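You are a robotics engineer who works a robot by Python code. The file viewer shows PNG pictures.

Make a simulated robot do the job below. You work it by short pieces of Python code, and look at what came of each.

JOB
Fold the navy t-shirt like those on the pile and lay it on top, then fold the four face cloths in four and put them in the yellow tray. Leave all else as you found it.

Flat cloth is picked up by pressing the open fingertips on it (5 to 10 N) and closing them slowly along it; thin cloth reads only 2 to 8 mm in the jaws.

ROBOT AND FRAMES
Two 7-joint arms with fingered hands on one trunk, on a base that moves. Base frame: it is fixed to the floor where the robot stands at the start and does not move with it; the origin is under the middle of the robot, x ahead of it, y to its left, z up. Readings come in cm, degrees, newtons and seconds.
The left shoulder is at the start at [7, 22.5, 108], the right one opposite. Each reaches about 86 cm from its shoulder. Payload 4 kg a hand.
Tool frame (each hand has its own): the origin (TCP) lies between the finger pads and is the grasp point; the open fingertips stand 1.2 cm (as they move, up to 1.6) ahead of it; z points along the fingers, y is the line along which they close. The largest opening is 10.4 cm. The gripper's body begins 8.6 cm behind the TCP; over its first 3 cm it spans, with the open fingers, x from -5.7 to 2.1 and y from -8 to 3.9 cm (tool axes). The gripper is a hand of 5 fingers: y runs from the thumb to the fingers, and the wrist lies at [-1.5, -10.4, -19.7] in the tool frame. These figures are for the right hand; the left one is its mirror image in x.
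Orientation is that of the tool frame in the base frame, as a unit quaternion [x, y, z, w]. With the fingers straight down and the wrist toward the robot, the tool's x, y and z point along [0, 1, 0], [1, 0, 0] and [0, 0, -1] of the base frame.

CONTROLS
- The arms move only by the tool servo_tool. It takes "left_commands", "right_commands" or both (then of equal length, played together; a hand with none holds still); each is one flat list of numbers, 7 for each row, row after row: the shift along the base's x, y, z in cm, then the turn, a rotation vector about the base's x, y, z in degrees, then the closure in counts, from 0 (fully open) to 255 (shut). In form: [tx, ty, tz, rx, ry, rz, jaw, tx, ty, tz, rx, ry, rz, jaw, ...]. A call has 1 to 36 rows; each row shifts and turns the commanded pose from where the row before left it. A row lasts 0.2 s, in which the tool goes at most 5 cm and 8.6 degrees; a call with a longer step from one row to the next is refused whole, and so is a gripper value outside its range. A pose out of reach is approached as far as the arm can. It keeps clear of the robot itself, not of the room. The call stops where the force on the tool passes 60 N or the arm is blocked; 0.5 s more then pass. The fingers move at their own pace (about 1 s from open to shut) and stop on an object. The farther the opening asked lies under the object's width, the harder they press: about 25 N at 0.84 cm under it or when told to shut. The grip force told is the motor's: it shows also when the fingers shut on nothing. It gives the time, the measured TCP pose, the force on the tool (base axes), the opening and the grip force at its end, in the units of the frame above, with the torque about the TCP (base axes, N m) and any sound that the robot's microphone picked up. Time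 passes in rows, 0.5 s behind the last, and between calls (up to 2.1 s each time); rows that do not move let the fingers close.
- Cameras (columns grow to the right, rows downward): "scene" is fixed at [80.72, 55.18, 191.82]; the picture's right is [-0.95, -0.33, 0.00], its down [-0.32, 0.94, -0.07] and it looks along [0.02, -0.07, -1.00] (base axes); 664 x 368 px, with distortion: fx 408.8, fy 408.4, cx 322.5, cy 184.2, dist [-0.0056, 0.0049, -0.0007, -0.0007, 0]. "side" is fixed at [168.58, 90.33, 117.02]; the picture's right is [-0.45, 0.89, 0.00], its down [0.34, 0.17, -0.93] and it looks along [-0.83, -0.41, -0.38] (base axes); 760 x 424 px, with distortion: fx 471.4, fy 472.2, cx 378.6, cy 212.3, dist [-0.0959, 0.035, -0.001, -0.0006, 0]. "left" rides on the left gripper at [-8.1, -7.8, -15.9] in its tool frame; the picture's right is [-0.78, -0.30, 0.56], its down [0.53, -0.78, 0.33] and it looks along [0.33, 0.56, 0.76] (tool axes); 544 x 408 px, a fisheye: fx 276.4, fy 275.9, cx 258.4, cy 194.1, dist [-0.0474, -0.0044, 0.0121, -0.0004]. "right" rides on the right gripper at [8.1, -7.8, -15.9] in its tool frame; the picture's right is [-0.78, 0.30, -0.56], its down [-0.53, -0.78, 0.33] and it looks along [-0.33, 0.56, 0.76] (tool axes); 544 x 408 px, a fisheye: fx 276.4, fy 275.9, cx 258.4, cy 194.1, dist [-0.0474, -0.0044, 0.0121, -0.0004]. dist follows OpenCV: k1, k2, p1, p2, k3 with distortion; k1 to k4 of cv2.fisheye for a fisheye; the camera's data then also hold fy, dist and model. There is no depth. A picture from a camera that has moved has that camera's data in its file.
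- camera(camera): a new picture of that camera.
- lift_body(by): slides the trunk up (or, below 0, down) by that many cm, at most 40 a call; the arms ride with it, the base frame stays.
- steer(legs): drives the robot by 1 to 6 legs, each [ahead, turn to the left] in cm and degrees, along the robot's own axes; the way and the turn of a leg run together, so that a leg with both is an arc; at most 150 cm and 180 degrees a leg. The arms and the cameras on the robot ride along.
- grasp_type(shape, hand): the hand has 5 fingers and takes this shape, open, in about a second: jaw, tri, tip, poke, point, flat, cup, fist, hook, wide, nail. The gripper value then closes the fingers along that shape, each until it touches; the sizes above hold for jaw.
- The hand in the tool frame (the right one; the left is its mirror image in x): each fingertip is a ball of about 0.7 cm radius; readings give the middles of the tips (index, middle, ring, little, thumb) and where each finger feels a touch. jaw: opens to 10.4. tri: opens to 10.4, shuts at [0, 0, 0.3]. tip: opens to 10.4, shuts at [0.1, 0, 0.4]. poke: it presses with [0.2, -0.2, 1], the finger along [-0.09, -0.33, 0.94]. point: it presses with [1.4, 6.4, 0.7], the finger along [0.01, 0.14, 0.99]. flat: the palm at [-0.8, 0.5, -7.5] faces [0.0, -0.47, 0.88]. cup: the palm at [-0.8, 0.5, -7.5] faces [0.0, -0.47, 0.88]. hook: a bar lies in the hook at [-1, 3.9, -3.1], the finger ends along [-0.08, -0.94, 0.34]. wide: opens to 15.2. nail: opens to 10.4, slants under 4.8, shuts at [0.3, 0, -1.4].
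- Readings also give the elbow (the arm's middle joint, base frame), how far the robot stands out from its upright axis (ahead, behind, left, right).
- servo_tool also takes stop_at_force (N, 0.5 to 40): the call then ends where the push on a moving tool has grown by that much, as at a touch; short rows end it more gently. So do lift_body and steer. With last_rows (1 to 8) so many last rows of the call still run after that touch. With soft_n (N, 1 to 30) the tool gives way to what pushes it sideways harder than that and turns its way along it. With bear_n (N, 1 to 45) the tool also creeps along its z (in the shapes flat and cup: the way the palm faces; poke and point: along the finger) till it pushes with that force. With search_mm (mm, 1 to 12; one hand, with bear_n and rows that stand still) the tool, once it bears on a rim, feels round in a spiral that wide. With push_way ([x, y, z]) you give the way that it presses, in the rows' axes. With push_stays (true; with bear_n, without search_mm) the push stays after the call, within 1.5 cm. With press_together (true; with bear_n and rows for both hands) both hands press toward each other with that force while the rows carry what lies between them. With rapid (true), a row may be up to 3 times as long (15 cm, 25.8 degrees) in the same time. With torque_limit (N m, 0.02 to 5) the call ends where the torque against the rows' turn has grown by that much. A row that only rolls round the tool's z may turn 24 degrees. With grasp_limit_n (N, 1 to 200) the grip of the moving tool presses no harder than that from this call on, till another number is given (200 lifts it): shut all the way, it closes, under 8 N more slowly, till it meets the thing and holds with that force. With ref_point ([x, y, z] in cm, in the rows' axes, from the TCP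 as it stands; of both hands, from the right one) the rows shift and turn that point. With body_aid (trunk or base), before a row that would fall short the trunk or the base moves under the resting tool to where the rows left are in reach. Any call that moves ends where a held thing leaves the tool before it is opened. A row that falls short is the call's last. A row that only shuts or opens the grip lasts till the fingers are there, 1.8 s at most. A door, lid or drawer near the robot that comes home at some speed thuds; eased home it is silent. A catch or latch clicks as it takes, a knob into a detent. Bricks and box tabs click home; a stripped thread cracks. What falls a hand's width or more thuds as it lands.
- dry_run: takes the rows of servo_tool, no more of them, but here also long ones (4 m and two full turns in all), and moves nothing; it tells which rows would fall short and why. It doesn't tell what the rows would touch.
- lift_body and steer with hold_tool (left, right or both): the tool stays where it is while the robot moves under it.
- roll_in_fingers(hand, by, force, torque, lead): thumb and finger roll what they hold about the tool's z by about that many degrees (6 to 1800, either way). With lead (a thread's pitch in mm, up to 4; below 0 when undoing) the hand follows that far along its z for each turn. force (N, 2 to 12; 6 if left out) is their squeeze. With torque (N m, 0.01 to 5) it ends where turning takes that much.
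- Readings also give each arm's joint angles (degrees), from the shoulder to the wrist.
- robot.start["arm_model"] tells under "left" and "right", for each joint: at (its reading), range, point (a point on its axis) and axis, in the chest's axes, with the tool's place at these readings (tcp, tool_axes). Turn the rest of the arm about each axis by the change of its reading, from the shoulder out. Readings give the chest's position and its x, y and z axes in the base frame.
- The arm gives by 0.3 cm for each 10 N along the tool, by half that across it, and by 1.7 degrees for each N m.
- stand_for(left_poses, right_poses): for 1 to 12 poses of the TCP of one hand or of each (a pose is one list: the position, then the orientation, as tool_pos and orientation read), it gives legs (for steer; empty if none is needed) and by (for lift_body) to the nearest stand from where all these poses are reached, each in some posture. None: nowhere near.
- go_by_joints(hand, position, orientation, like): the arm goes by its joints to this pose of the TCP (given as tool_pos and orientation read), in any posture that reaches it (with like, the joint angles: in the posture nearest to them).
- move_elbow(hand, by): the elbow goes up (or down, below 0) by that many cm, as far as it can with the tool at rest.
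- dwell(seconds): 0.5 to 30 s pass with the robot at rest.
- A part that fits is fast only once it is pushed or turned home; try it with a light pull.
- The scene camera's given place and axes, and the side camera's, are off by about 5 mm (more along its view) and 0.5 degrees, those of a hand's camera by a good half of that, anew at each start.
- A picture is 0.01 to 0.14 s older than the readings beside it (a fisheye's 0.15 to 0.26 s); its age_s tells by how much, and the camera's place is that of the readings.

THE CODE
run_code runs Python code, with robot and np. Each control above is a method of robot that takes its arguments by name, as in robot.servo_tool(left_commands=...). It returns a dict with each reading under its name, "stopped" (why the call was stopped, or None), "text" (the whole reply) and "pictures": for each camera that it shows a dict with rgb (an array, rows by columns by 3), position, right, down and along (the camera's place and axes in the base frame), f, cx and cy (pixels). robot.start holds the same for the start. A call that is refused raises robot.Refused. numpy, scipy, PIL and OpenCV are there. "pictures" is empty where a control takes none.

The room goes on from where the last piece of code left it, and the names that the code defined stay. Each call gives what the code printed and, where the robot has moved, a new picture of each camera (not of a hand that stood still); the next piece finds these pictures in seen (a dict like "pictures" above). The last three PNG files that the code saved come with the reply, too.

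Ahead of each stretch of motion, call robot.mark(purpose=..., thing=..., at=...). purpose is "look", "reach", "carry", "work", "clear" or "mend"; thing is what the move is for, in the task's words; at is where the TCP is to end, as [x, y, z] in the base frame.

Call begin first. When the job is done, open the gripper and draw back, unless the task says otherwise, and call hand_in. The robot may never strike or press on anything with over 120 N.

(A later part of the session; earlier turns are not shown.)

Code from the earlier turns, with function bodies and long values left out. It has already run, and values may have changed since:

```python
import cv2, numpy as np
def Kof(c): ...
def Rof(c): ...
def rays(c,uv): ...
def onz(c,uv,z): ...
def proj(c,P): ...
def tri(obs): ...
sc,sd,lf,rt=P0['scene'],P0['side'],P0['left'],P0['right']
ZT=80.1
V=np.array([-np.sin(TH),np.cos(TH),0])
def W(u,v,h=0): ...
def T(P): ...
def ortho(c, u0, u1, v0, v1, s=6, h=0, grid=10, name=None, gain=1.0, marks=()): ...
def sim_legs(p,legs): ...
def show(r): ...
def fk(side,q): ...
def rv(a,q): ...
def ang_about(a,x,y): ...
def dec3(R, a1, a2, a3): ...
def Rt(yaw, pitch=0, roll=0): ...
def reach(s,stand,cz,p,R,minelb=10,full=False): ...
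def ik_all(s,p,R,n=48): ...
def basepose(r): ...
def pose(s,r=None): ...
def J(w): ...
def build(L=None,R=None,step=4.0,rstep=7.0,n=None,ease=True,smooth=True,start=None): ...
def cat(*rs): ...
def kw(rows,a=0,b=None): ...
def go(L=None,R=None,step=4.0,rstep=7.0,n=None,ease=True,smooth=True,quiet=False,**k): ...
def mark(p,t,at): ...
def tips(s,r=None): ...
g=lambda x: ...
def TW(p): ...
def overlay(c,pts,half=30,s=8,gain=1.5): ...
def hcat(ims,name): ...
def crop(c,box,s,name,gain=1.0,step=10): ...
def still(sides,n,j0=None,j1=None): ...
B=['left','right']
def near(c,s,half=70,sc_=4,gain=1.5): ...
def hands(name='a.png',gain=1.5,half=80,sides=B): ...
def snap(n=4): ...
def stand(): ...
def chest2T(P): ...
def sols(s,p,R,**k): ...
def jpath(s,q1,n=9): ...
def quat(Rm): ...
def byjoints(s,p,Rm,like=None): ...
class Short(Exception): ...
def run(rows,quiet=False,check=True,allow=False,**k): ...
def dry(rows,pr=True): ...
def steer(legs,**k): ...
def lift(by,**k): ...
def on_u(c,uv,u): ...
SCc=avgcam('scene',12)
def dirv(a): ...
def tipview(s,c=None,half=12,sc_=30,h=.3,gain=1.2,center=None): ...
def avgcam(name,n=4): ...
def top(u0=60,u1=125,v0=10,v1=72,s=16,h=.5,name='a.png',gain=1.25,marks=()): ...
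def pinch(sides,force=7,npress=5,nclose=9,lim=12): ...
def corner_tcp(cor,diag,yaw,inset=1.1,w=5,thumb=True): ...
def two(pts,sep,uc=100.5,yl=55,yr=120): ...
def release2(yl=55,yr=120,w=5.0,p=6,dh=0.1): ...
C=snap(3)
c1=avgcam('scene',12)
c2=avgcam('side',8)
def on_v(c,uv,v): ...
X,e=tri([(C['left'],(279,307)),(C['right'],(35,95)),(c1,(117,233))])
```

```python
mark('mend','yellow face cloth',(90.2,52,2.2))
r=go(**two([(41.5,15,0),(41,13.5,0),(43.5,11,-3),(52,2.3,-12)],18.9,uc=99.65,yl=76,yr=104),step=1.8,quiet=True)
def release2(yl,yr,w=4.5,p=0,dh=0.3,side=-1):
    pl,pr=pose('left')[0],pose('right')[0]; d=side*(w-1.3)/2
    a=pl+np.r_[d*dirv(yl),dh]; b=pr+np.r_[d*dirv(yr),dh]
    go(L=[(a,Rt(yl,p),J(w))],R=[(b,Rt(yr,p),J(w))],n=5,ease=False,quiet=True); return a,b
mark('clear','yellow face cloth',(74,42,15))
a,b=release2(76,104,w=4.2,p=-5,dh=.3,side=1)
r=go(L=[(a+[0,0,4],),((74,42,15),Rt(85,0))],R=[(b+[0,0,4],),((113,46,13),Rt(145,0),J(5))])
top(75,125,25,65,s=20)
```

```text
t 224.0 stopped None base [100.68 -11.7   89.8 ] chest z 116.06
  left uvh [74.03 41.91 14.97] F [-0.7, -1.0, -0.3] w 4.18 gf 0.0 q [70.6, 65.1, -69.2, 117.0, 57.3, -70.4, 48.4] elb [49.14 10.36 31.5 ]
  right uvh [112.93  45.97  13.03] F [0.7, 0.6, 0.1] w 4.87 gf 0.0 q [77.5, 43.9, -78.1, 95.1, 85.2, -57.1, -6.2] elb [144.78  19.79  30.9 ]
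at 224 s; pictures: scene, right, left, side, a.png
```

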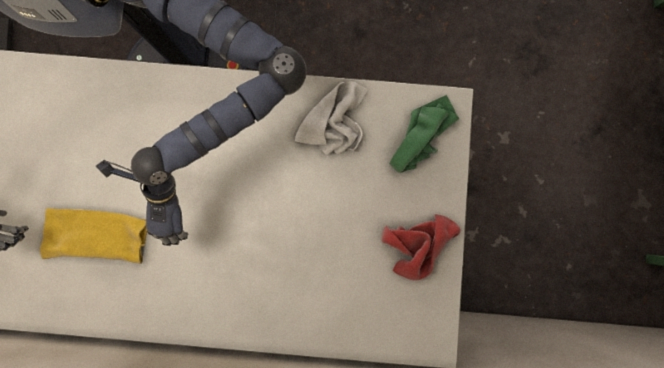

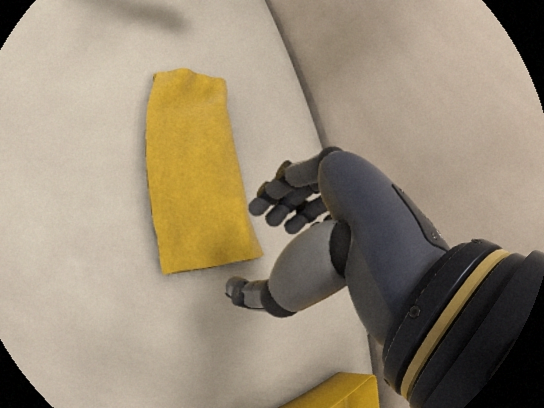

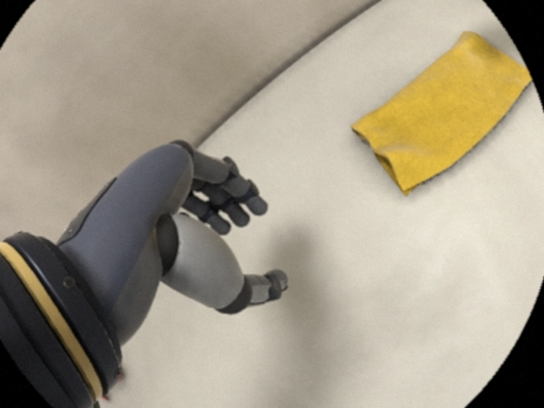

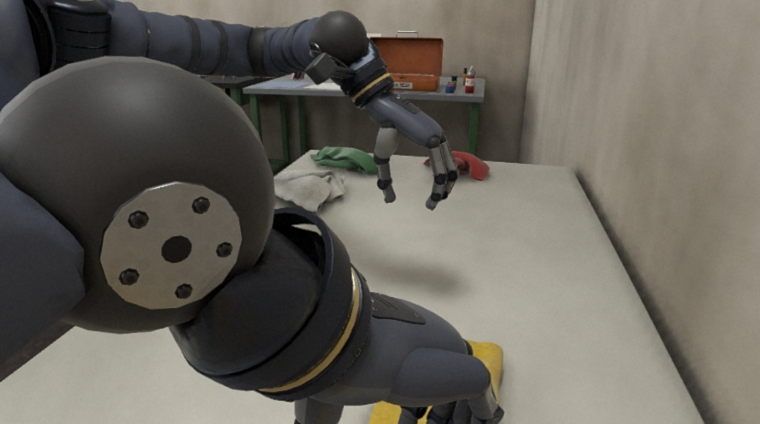

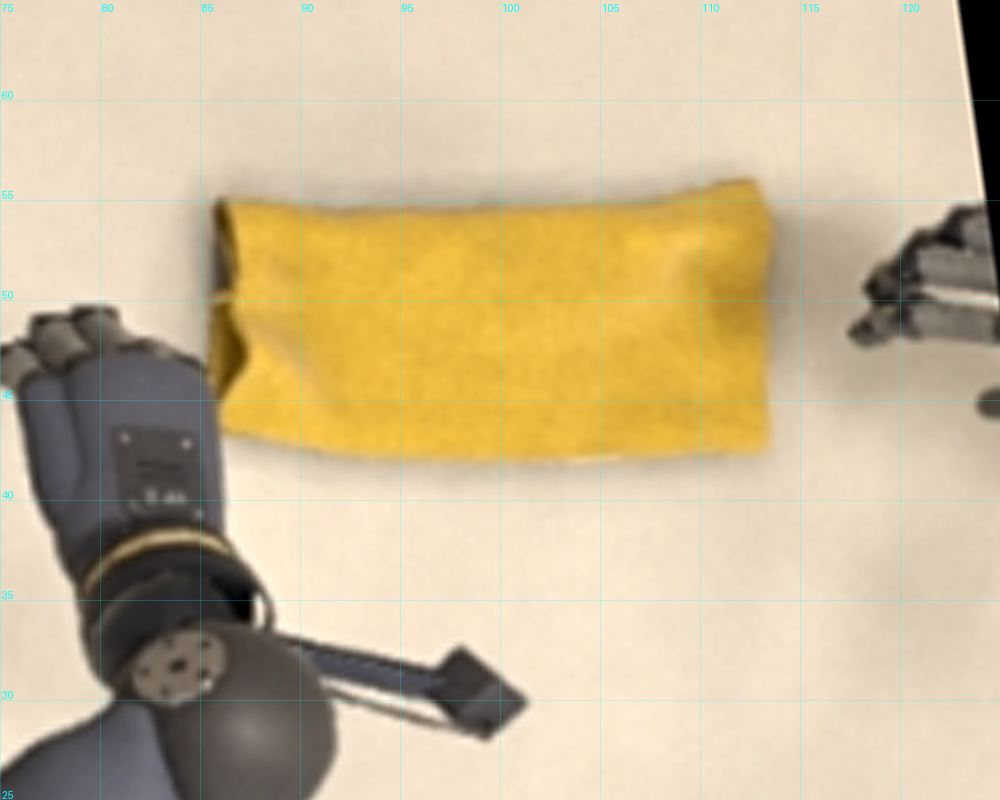

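```python
mark('reach','yellow face cloth',(99.6,48.3,1.3))
r=go(R=[((102,48,7),Rt(176,1),J(5)),((99.6,48.3,2.0),Rt(180,2))],step=3,quiet=True)
r=pinch(['right'],force=8,npress=6,nclose=9); print(r['right_fingertips'])
mark('work','yellow face cloth',(99.6,48.3,17))
r=go(R=[((99.6,48.3,3.3),),((99.6,48.3,17),Rt(180,0))],step=2)
C=snap(3)
crop(C['left'],(300,0,544,220),4,'a.png',1.1)
```

```text
t 230.4 stopped None base [100.67 -11.79  89.8 ] chest z 116.08
  left uvh [74.03 41.88 15.05] F [-0.6, -1.0, -0.4] w 4.18 gf 0.1 q [70.7, 65.0, -69.2, 116.9, 57.4, -70.5, 48.3] elb [49.17 10.46 31.5 ]
  right uvh [99.49 48.38  1.43] F [1.1, 1.8, 7.8] w 1.94 gf 11.6 q [68.3, 14.5, -77.3, 57.4, 101.4, -60.3, -59.2] elb [129.71  25.46  24.4 ]
[[0.57, 1.52, 0.29], [-1.04, 1.79, 0.36], [-2.76, 1.33, 0.0], [-4.24, 1.5, -1.22], [0.16, -0.79, 0.01]]
t 233.0 stopped None base [100.69 -11.69  89.8 ] chest z 116.0
  left uvh [74.04 41.97 15.01] F [-0.1, -2.0, -0.6] w 4.18 gf 0.0 q [70.8, 65.0, -69.1, 116.9, 57.5, -70.6, 48.3] elb [49.17 10.46 31.4 ]
  right uvh [99.72 48.25 16.45] F [2.7, 0.0, -0.3] w 1.82 gf 12.3 q [82.2, 16.3, -74.5, 64.7, 103.1, -72.6, -45.8] elb [130.76  27.15  32.1 ]
at 236 s; pictures: scene, right, side, a.png
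```

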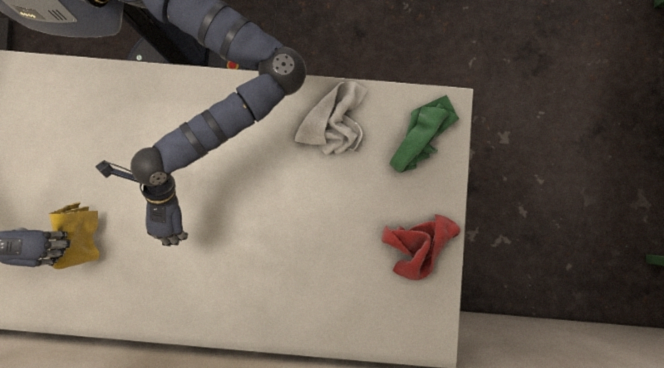

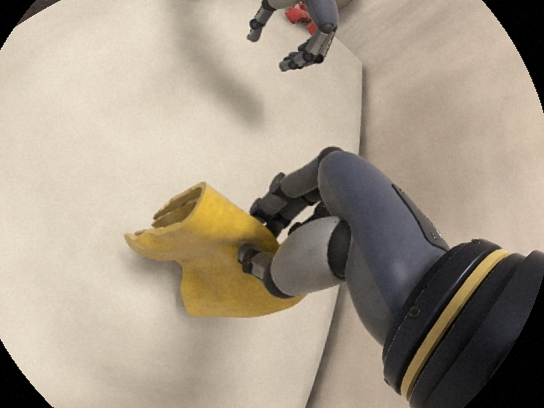

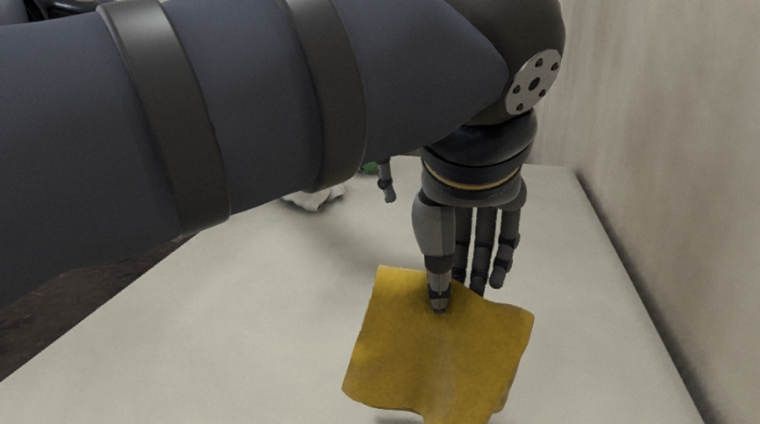

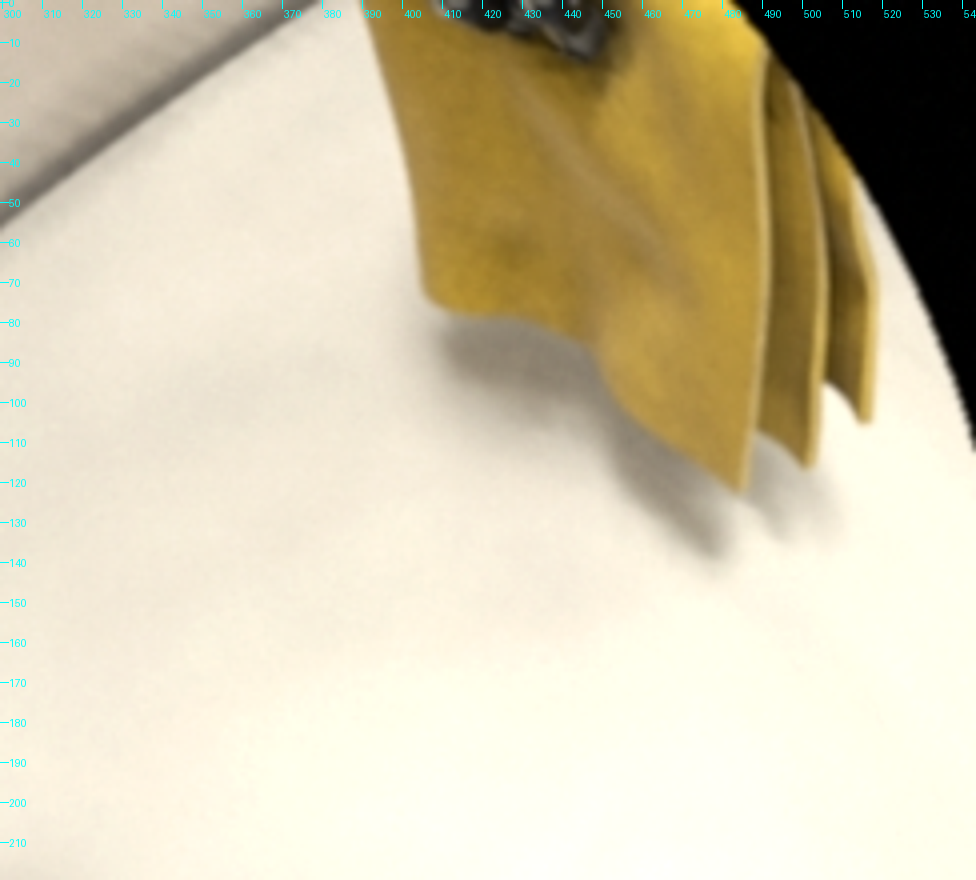

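```python
X,e=tri([(C['side'],(378,266)),(C['right'],(205,184))]); print('ridge near',T(X),e,'far',on_u(C['side'],[(534,314)],T(X)[0]))
mark('carry','yellow face cloth',(144.5,61,23))
r=go(R=[((108,50,22),Rt(160,0,-4)),((130,57,24),Rt(112,5,-9)),((144.5,61,23),Rt(90,8,-10))],step=3.5,rstep=6)
C=snap(3)
ortho(C['right'],128,178,35,75,s=18,h=6.8,grid=5,gain=1.1,name='a.png')
```

```text
ridge near [98.56 42.87 18.03] [0.05, 0.05] far [[98.56 55.76 15.06]]
t 239.6 stopped None base [100.71 -11.69  89.8 ] chest z 116.09
  left uvh [74.06 41.97 15.01] F [-0.5, -1.4, -1.8] w 4.18 gf 0.0 q [70.4, 65.0, -68.9, 116.9, 57.4, -70.6, 48.3] elb [49.17 10.46 31.4 ]
  right uvh [144.57  60.97  22.94] F [-0.4, -2.4, -0.8] w 1.32 gf 12.0 q [90.2, 50.9, -80.7, 64.7, 64.9, -57.0, 15.4] elb [147.71  17.5   36.4 ]
at 241 s; pictures: scene, right, side, a.png
```

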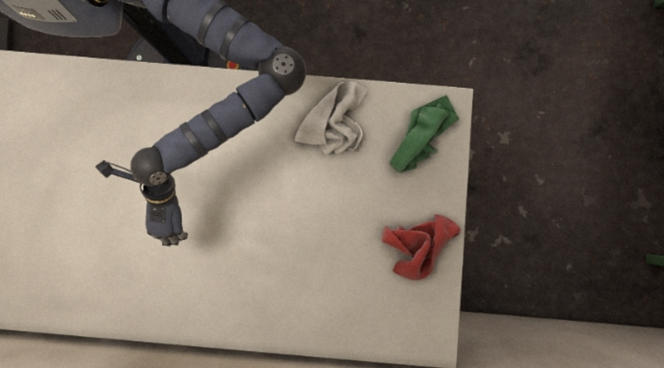

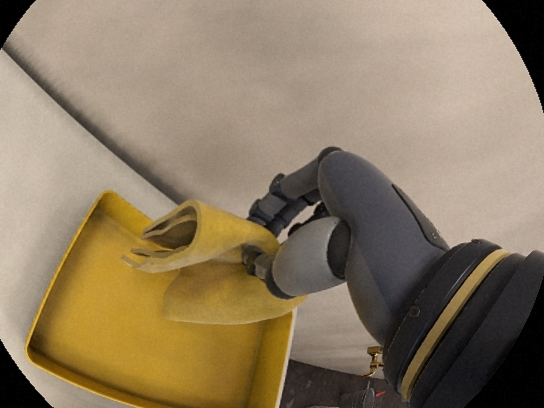

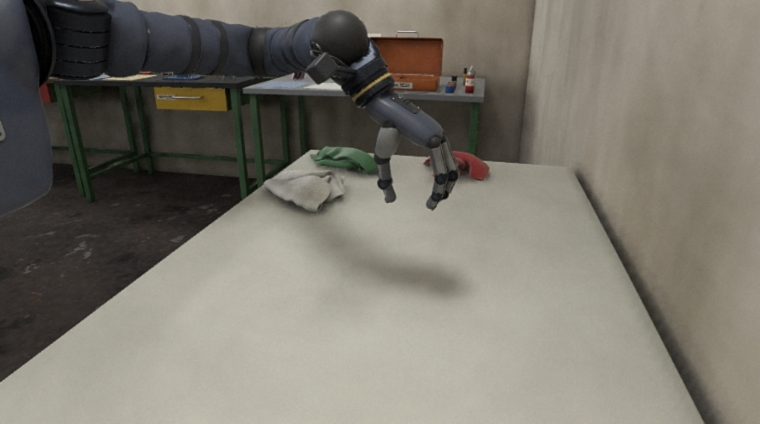

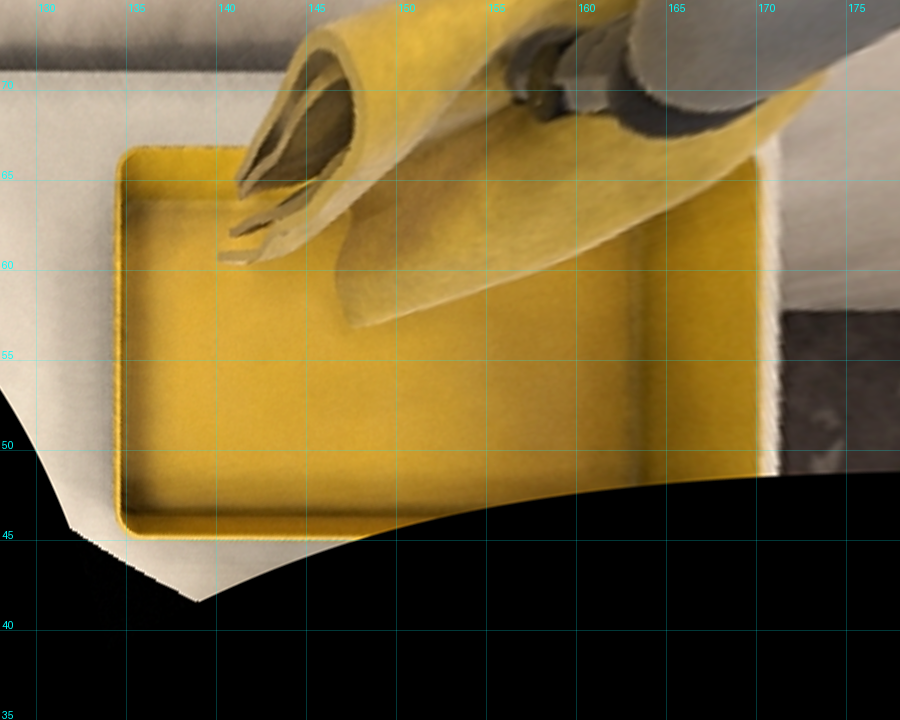

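```python
mark('carry','yellow face cloth',(143,52,3))
r=go(R=[((143.2,61,16.5),Rt(90,35,-8)),((143.2,59.5,13),Rt(90,36,-7)),((143.2,55.5,8.5),Rt(90,24,-4))],step=1.6,rstep=6)
C=snap(3)
crop(C['right'],(40,100,340,400),3,'a.png',1.2)
```

```text
t 244.5 stopped None base [100.71 -11.69  89.8 ] chest z 116.01
  left uvh [74.06 41.97 15.01] F [0.5, -1.6, -0.4] w 4.18 gf 0.0 q [70.5, 65.0, -68.9, 116.9, 57.5, -70.7, 48.2] elb [49.17 10.46 31.4 ]
  right uvh [143.1   55.51   8.48] F [-0.1, -1.5, -0.3] w 1.3 gf 11.3 q [65.1, 65.6, -79.9, 87.3, 28.3, -28.4, 57.3] elb [152.53   9.27  29.7 ]
at 245 s; pictures: scene, right, side, a.png
```

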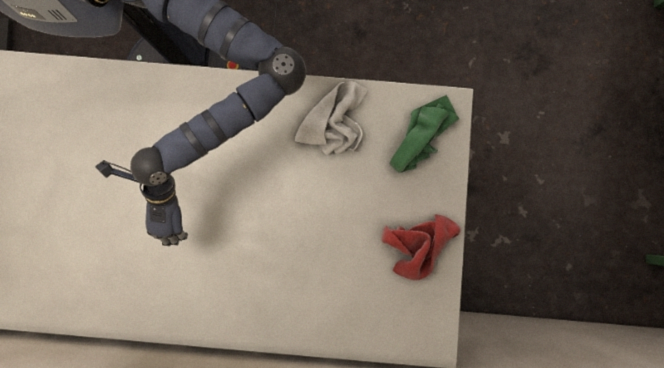

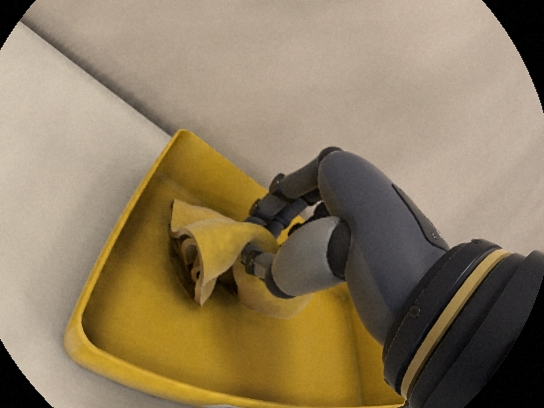

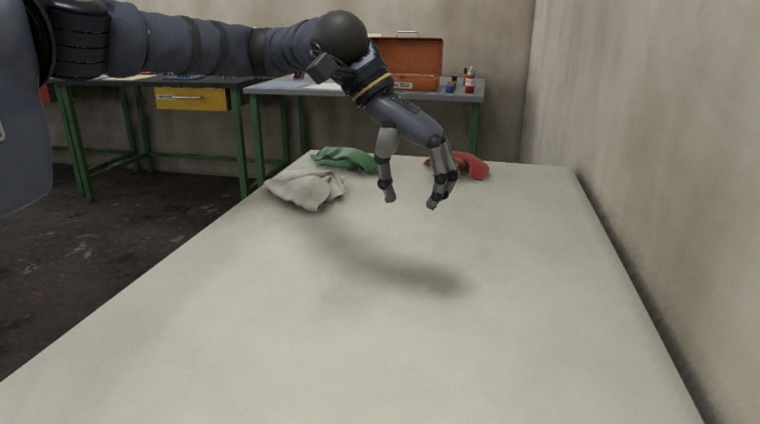

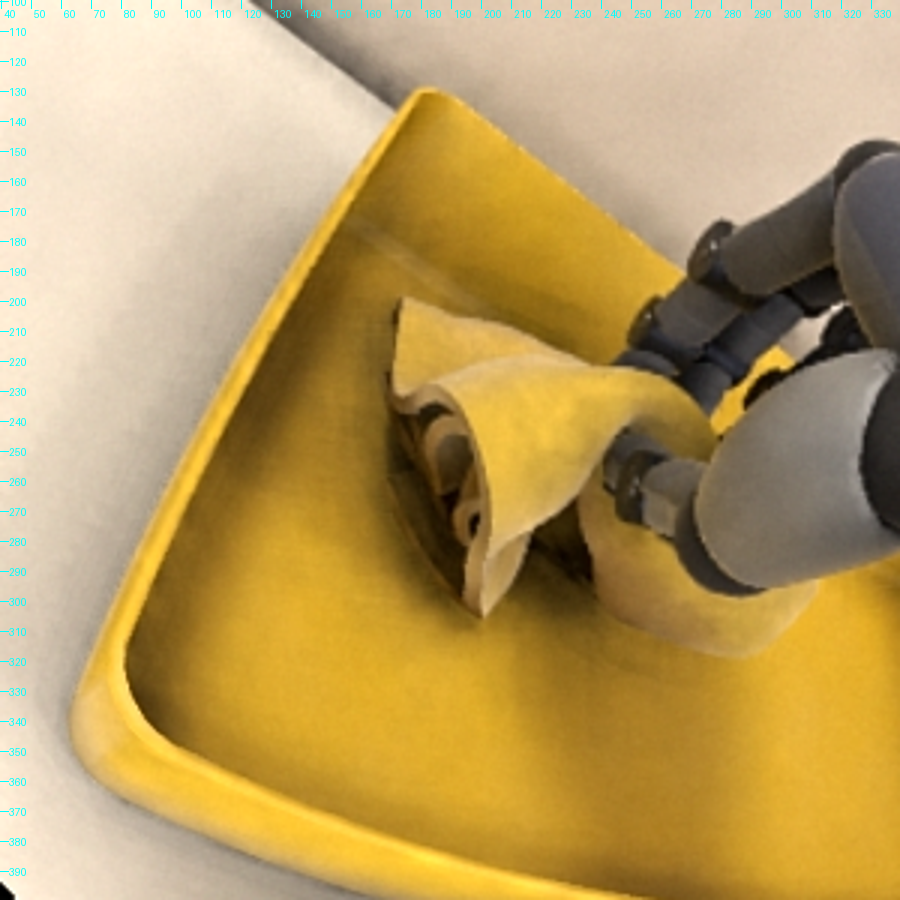

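```python
c=C['right']; print(T(c['position']))
for n,uv,h in [('top corner',(173,199),1.5),('bulge',(200,305),1.5),('bulge hi',(200,305),3),('under corner',(168,257),.5),('far bulge',(285,318),2),('far bulge2',(240,298),1)]:
    print(n,T(onz(c,[uv],ZT+h)))
ortho(c,130,160,42,72,s=30,h=1.0,grid=5,gain=1.25,name='a.png')
```

```text
[133.78  42.13  19.24]
top corner [[138.18  63.09   1.5 ]]
bulge [[143.5   53.51   1.5 ]]
bulge hi [[142.68  52.55   3.  ]]
under corner [[139.98  57.19   0.5 ]]
far bulge [[153.3   55.88   2.  ]]
far bulge2 [[147.99  56.58   1.  ]]
at 245 s; pictures: a.png
```

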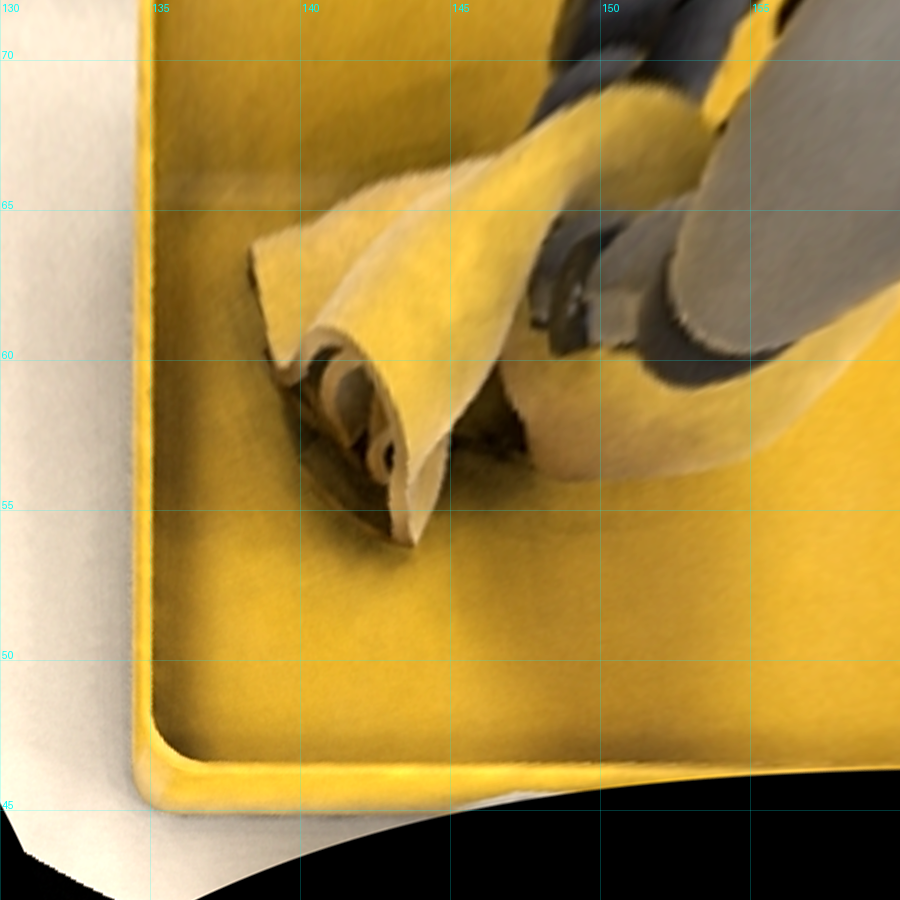

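```python
for sv in (-11.7,-6.5):
    st=(100.7,sv,89.8)
    print(sv,[reach('right',st,116,p,Rt(0,pt,ro)) for p,pt,ro in [((126,57,22),0,-8),((126,57,15),0,-8),((143,57,10),-10,-5),((148.5,57,3),-15,0),((178,57,15),30,0),((178,57,15),40,8),((157,57,3.5),20,0)]])
mark('mend','yellow face cloth',(126,57,16))
r=go(R=[((143.2,57,14),Rt(90,15,-5)),((141,53,23),Rt(75,5,-8))],step=2.5,quiet=True)
r=steer([[5,0]])
r=go(R=[((128,57,22),Rt(15,0,-8)),((126,57,16),Rt(0,0,-8))],step=3,rstep=6)
```

```text
-11.7 [12, 16, 21, -1, -1, -1, -1]
-6.5 [13, 16, 28, 37, -1, 15, 35]
t 248.3 stopped None base [100.72  -6.83  89.85] chest z 116.09
  left uvh [74.03 46.85 15.05] F [0.0, -0.7, 0.3] w 4.18 gf 0.1 q [70.4, 65.0, -68.9, 116.8, 57.4, -70.6, 48.2] elb [49.18 15.41 31.4 ]
  right uvh [141.    57.92  23.07] F [0.1, -1.8, 0.3] w 1.25 gf 12.3 q [92.1, 58.4, -82.8, 88.6, 55.8, -74.1, 45.2] elb [150.38  19.09  36.9 ]
t 252.3 stopped None base [100.71  -6.71  89.85] chest z 116.09
  left uvh [74.02 46.93 15.  ] F [0.1, -0.8, -0.9] w 4.18 gf 0.0 q [70.4, 65.0, -68.9, 116.9, 57.4, -70.6, 48.3] elb [49.18 15.41 31.4 ]
  right uvh [125.93  57.04  15.91] F [-0.9, -4.0, -0.8] w 1.25 gf 11.8 q [97.0, 17.9, -106.3, 55.2, 76.6, -109.2, 119.6] elb [131.67  31.98  39.3 ]
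at 252 s; pictures: scene, right, left, side
```

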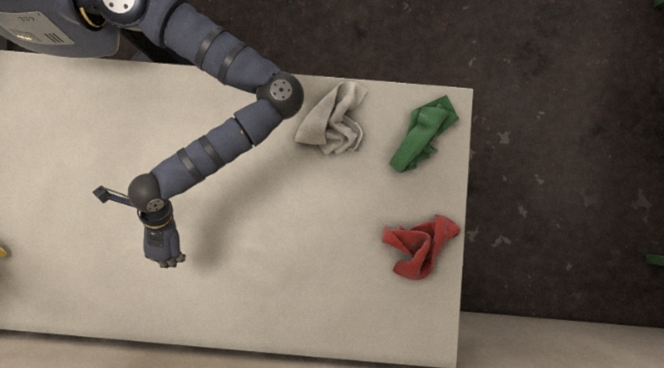

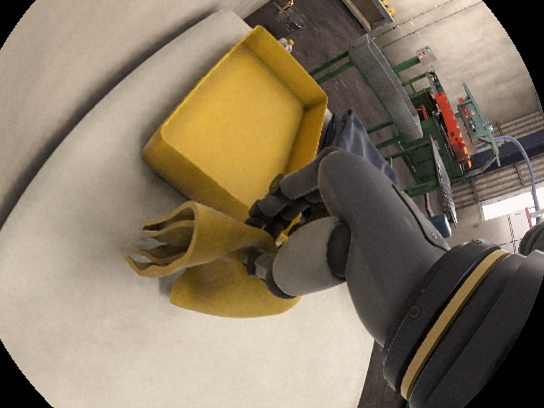

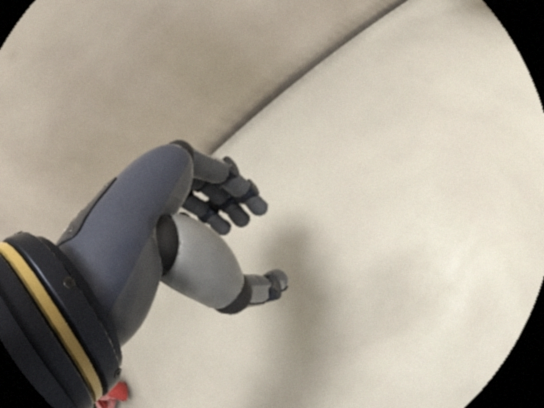

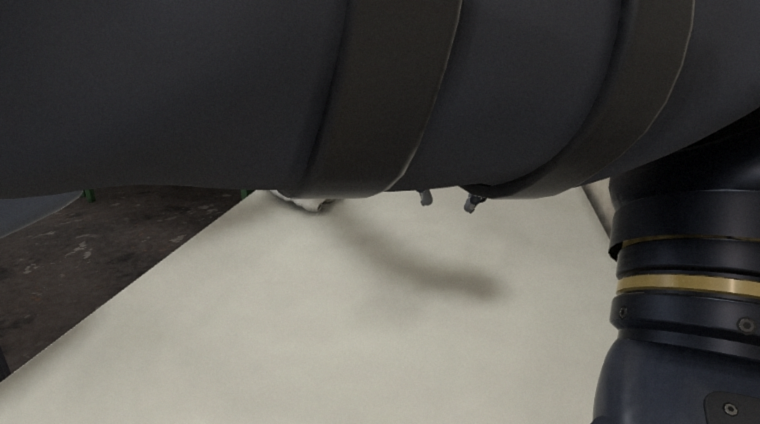

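```python
mark('carry','yellow face cloth',(148.5,56.8,3.2))
r=go(R=[((136,56.8,14),Rt(0,-3,-7)),((142.5,56.8,10),Rt(0,-8,-4)),((145,56.8,8),Rt(0,-11,-3))],step=1.6)
C=snap(3)
crop(C['right'],(40,100,340,400),3,'a.png',1.2)
```

```text
t 256.5 stopped None base [100.72  -6.71  89.85] chest z 116.11
  left uvh [74.02 46.93 15.  ] F [0.9, 0.2, -0.2] w 4.18 gf 0.1 q [70.4, 65.0, -69.0, 116.9, 57.3, -70.5, 48.3] elb [49.18 15.41 31.5 ]
  right uvh [145.08  56.89   8.03] F [0.2, -2.7, 1.2] w 1.15 gf 12.1 q [89.6, 41.4, -103.4, 55.4, 72.9, -87.4, 105.0] elb [143.61  26.17  35.4 ]
at 256 s; pictures: scene, right, side, a.png
```

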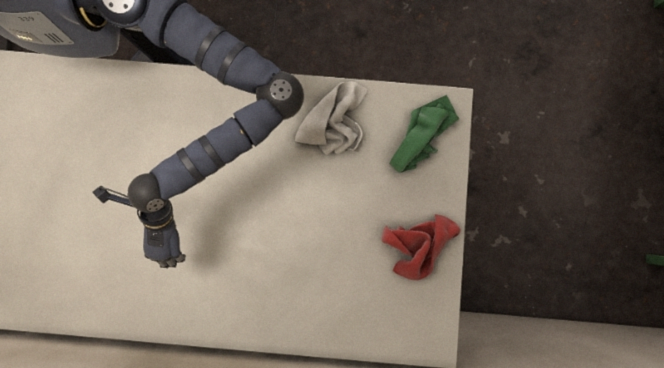

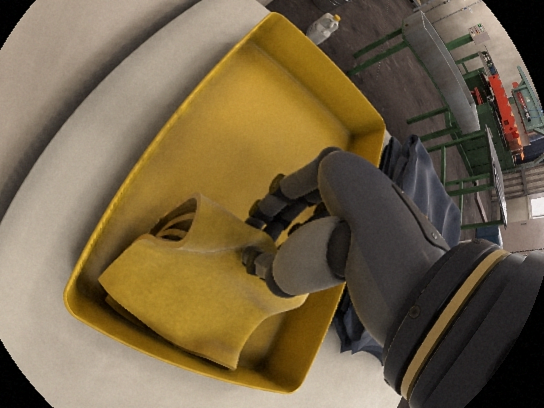

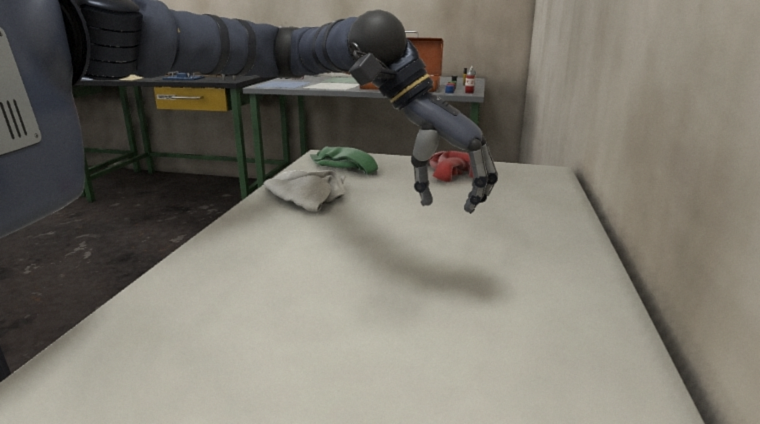

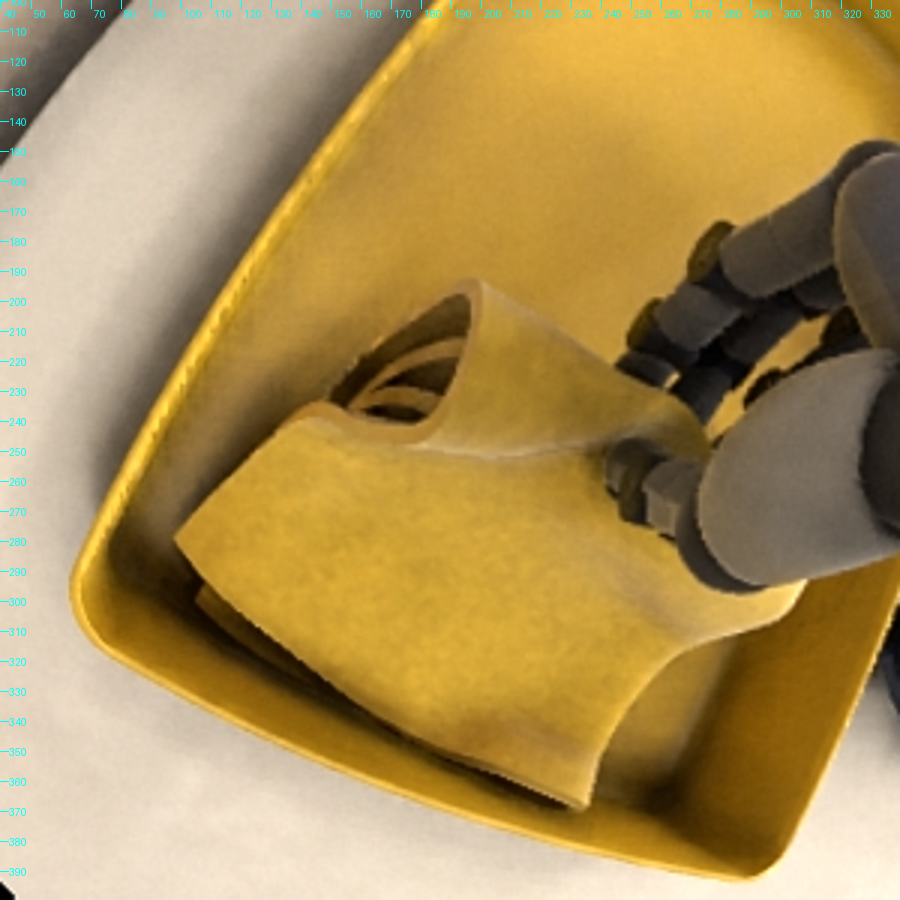

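```python
mark('carry','yellow face cloth',(149,56.8,3.0))
r=go(R=[((147.6,56.8,4.8),Rt(0,-14,-1)),((149.2,56.8,3.0),Rt(0,-16,0))],step=1.4,quiet=True)
mark('clear','yellow face cloth',(143,54,20))
r=go(R=[((150.6,56.8,3.6),Rt(0,-10,0),J(4.2))],n=5,ease=False,quiet=True)
r=go(R=[((150.6,56.8,9),Rt(3,-5,0)),((146,54,20),Rt(40,0,0),J(5))],step=3)
C=snap(3)
ortho(C['right'],130,175,40,72,s=24,h=1.5,grid=5,gain=1.25,name='a.png')
```

```text
t 261.8 stopped None base [100.72  -6.71  89.85] chest z 116.0
  left uvh [74.03 46.91 15.02] F [0.3, -0.1, -1.0] w 4.18 gf 0.1 q [70.9, 65.0, -69.4, 116.9, 57.6, -70.5, 48.3] elb [49.18 15.41 31.5 ]
  right uvh [146.03  53.95  19.95] F [1.4, -2.7, -0.5] w 4.92 gf 0.1 q [106.8, 60.4, -107.1, 88.5, 61.8, -80.4, 80.9] elb [151.    17.49  40.5 ]
at 262 s; pictures: scene, right, side, a.png
```

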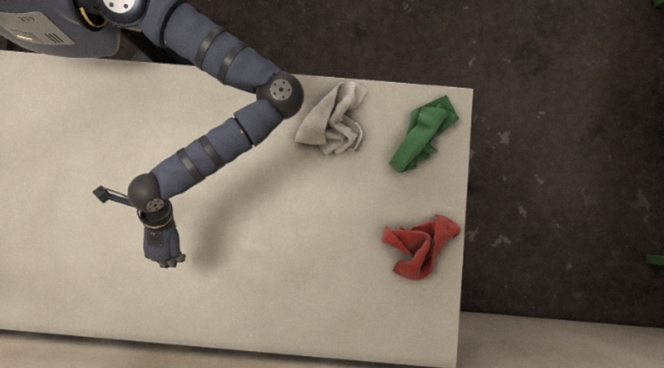

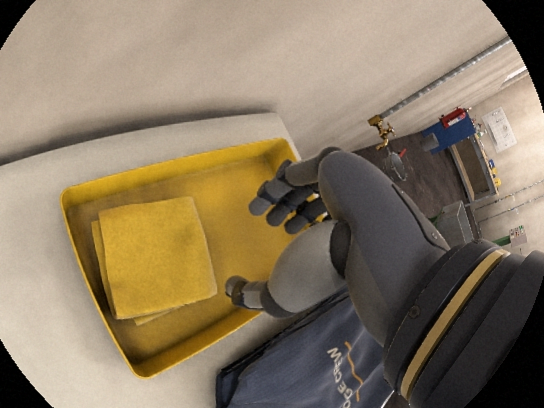

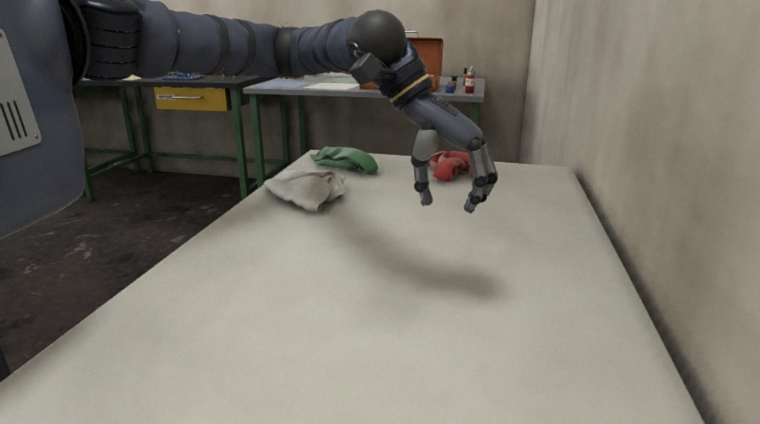

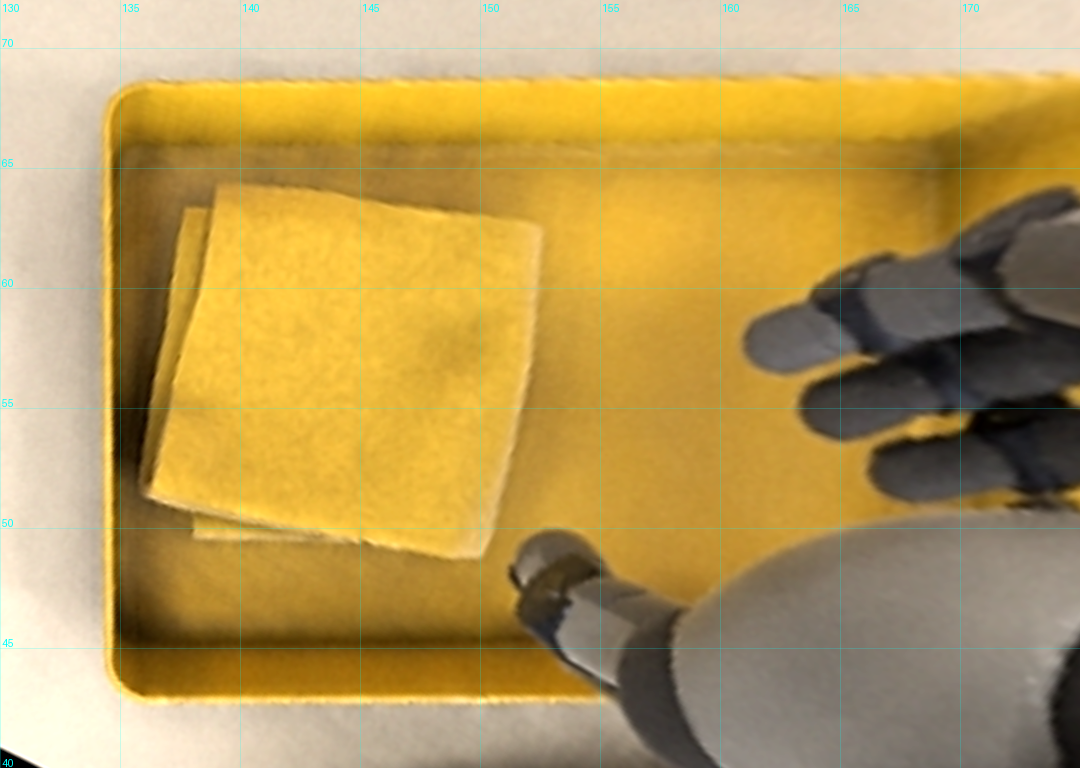

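```python
mark('reach','white face cloth',(46,16,15))
r=go(L=[((60,30,17),Rt(130),J(5)),((48,14,16),Rt(175),J(5))],R=[((134,46,21),Rt(85)),((126,38,20),Rt(115))])
C=snap(4)
crop(C['left'],(150,40,400,290),4,'a.png',1.0)
```

```text
Traceback (most recent call last):
  File "code81", line 3, in <module>
    r=go(L=[((60,30,17),Rt(130),J(5)),((48,14,16),Rt(175),J(5))],R=[((134,46,21),Rt(85)),((126,38,20),Rt(115))])
  File "code12", line 62, in go
    def go(L=None,R=None,step=4.0,rstep=7.0,n=None,ease=True,smooth=True,quiet=False,**k): return run(build(L,R,step,rstep,n,ease,smooth),quiet=quiet,**k)
                                                                                                  ~~~^^^^^^^^^^^^^^^^^^^^^^^^^^^^^^^^^^^^^^^^^^^^^^^^^^^^^
  File "code28", line 9, in run
    raise Short(d['text'])
Short: left hand would fall short: row 9, 10, 11, 12, 13, 14 (row 9: joint 4 at its end (1 is at the shoulder); short by 2.1 cm and 4.0 degrees; the last pose is in reach with the trunk moved by -10.0 cm; with body_aid the robot looks for a place from which the rows are in reach)
left fingertips at the last pose, as now bent (base frame): [[93.0, 34.7, 95.7], [93.3, 33.0, 95.7], [93.5, 31.3, 96.1], [93.5, 29.9, 97.3], [98.8, 35.0, 95.8]]
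right fingertips at the last pose, as now bent (base frame): [[163.1, 79.1, 99.7], [164.4, 80.1, 99.7], [165.8, 81.2, 100.1], [166.8, 82.3, 101.3], [167.7, 74.5, 99.8]]
at 262 s; pictures: scene, side
```

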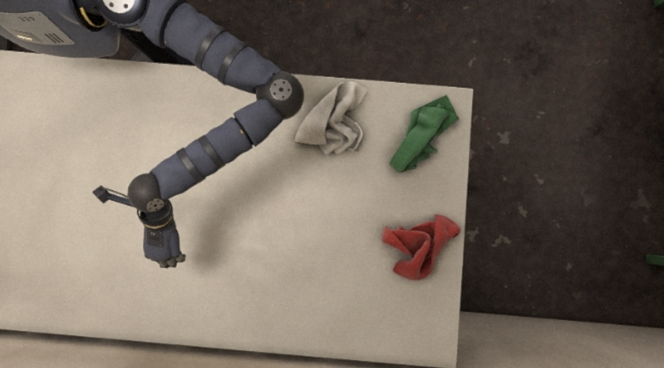

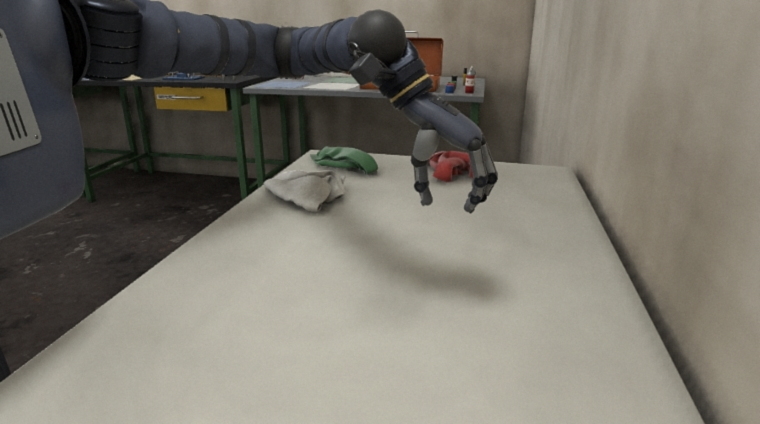

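```python
st,cz=stand()
for n,p in [('white B',(31,5,1.2)),('white A',(41,16,3)),('green',(9,5,1.2)),('green top',(19,22,3)),('red',(19,42,1.2)),('red2',(17,51,1.2)),('red3',(8,37,1.2))]:
    print(n,[(y,reach('left',st,cz,p,Rt(y))) for y in range(0,360,30)])
def upc(c): 
    c=dict(c); return c
hcat([crop(lf,(255,0,450,110),4,None,1.0)],'a.png')
hcat([crop(rt,(35,10,205,210),5,None,1.1),crop(lf,(220,135,345,235),5,None,1.1)],'b.png')
crop(SCc,(285,72,470,182),7,'c.png',1.3)
```

```text
white B [(0, 28), (30, 35), (60, 41), (90, 38), (120, 41), (150, 37), (180, 34), (210, 37), (240, 42), (270, 41), (300, 40), (330, 31)]
white A [(0, 41), (30, 37), (60, 31), (90, 33), (120, 26), (150, 19), (180, 19), (210, 26), (240, 35), (270, 35), (300, 36), (330, 36)]
green [(0, -1), (30, -1), (60, -1), (90, -1), (120, -1), (150, 29), (180, 42), (210, 35), (240, -1), (270, -1), (300, -1), (330, -1)]
green top [(0, -1), (30, -1), (60, -1), (90, 25), (120, 48), (150, 48), (180, 53), (210, 54), (240, 34), (270, -1), (300, -1), (330, -1)]
red [(0, -1), (30, -1), (60, -1), (90, -1), (120, -1), (150, 19), (180, -1), (210, -1), (240, -1), (270, -1), (300, -1), (330, -1)]
red2 [(0, -1), (30, -1), (60, -1), (90, -1), (120, -1), (150, -1), (180, -1), (210, -1), (240, -1), (270, -1), (300, -1), (330, -1)]
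red3 [(0, -1), (30, -1), (60, -1), (90, -1), (120, -1), (150, -1), (180, -1), (210, -1), (240, -1), (270, -1), (300, -1), (330, -1)]
at 262 s; pictures: a.png, b.png, c.png
```

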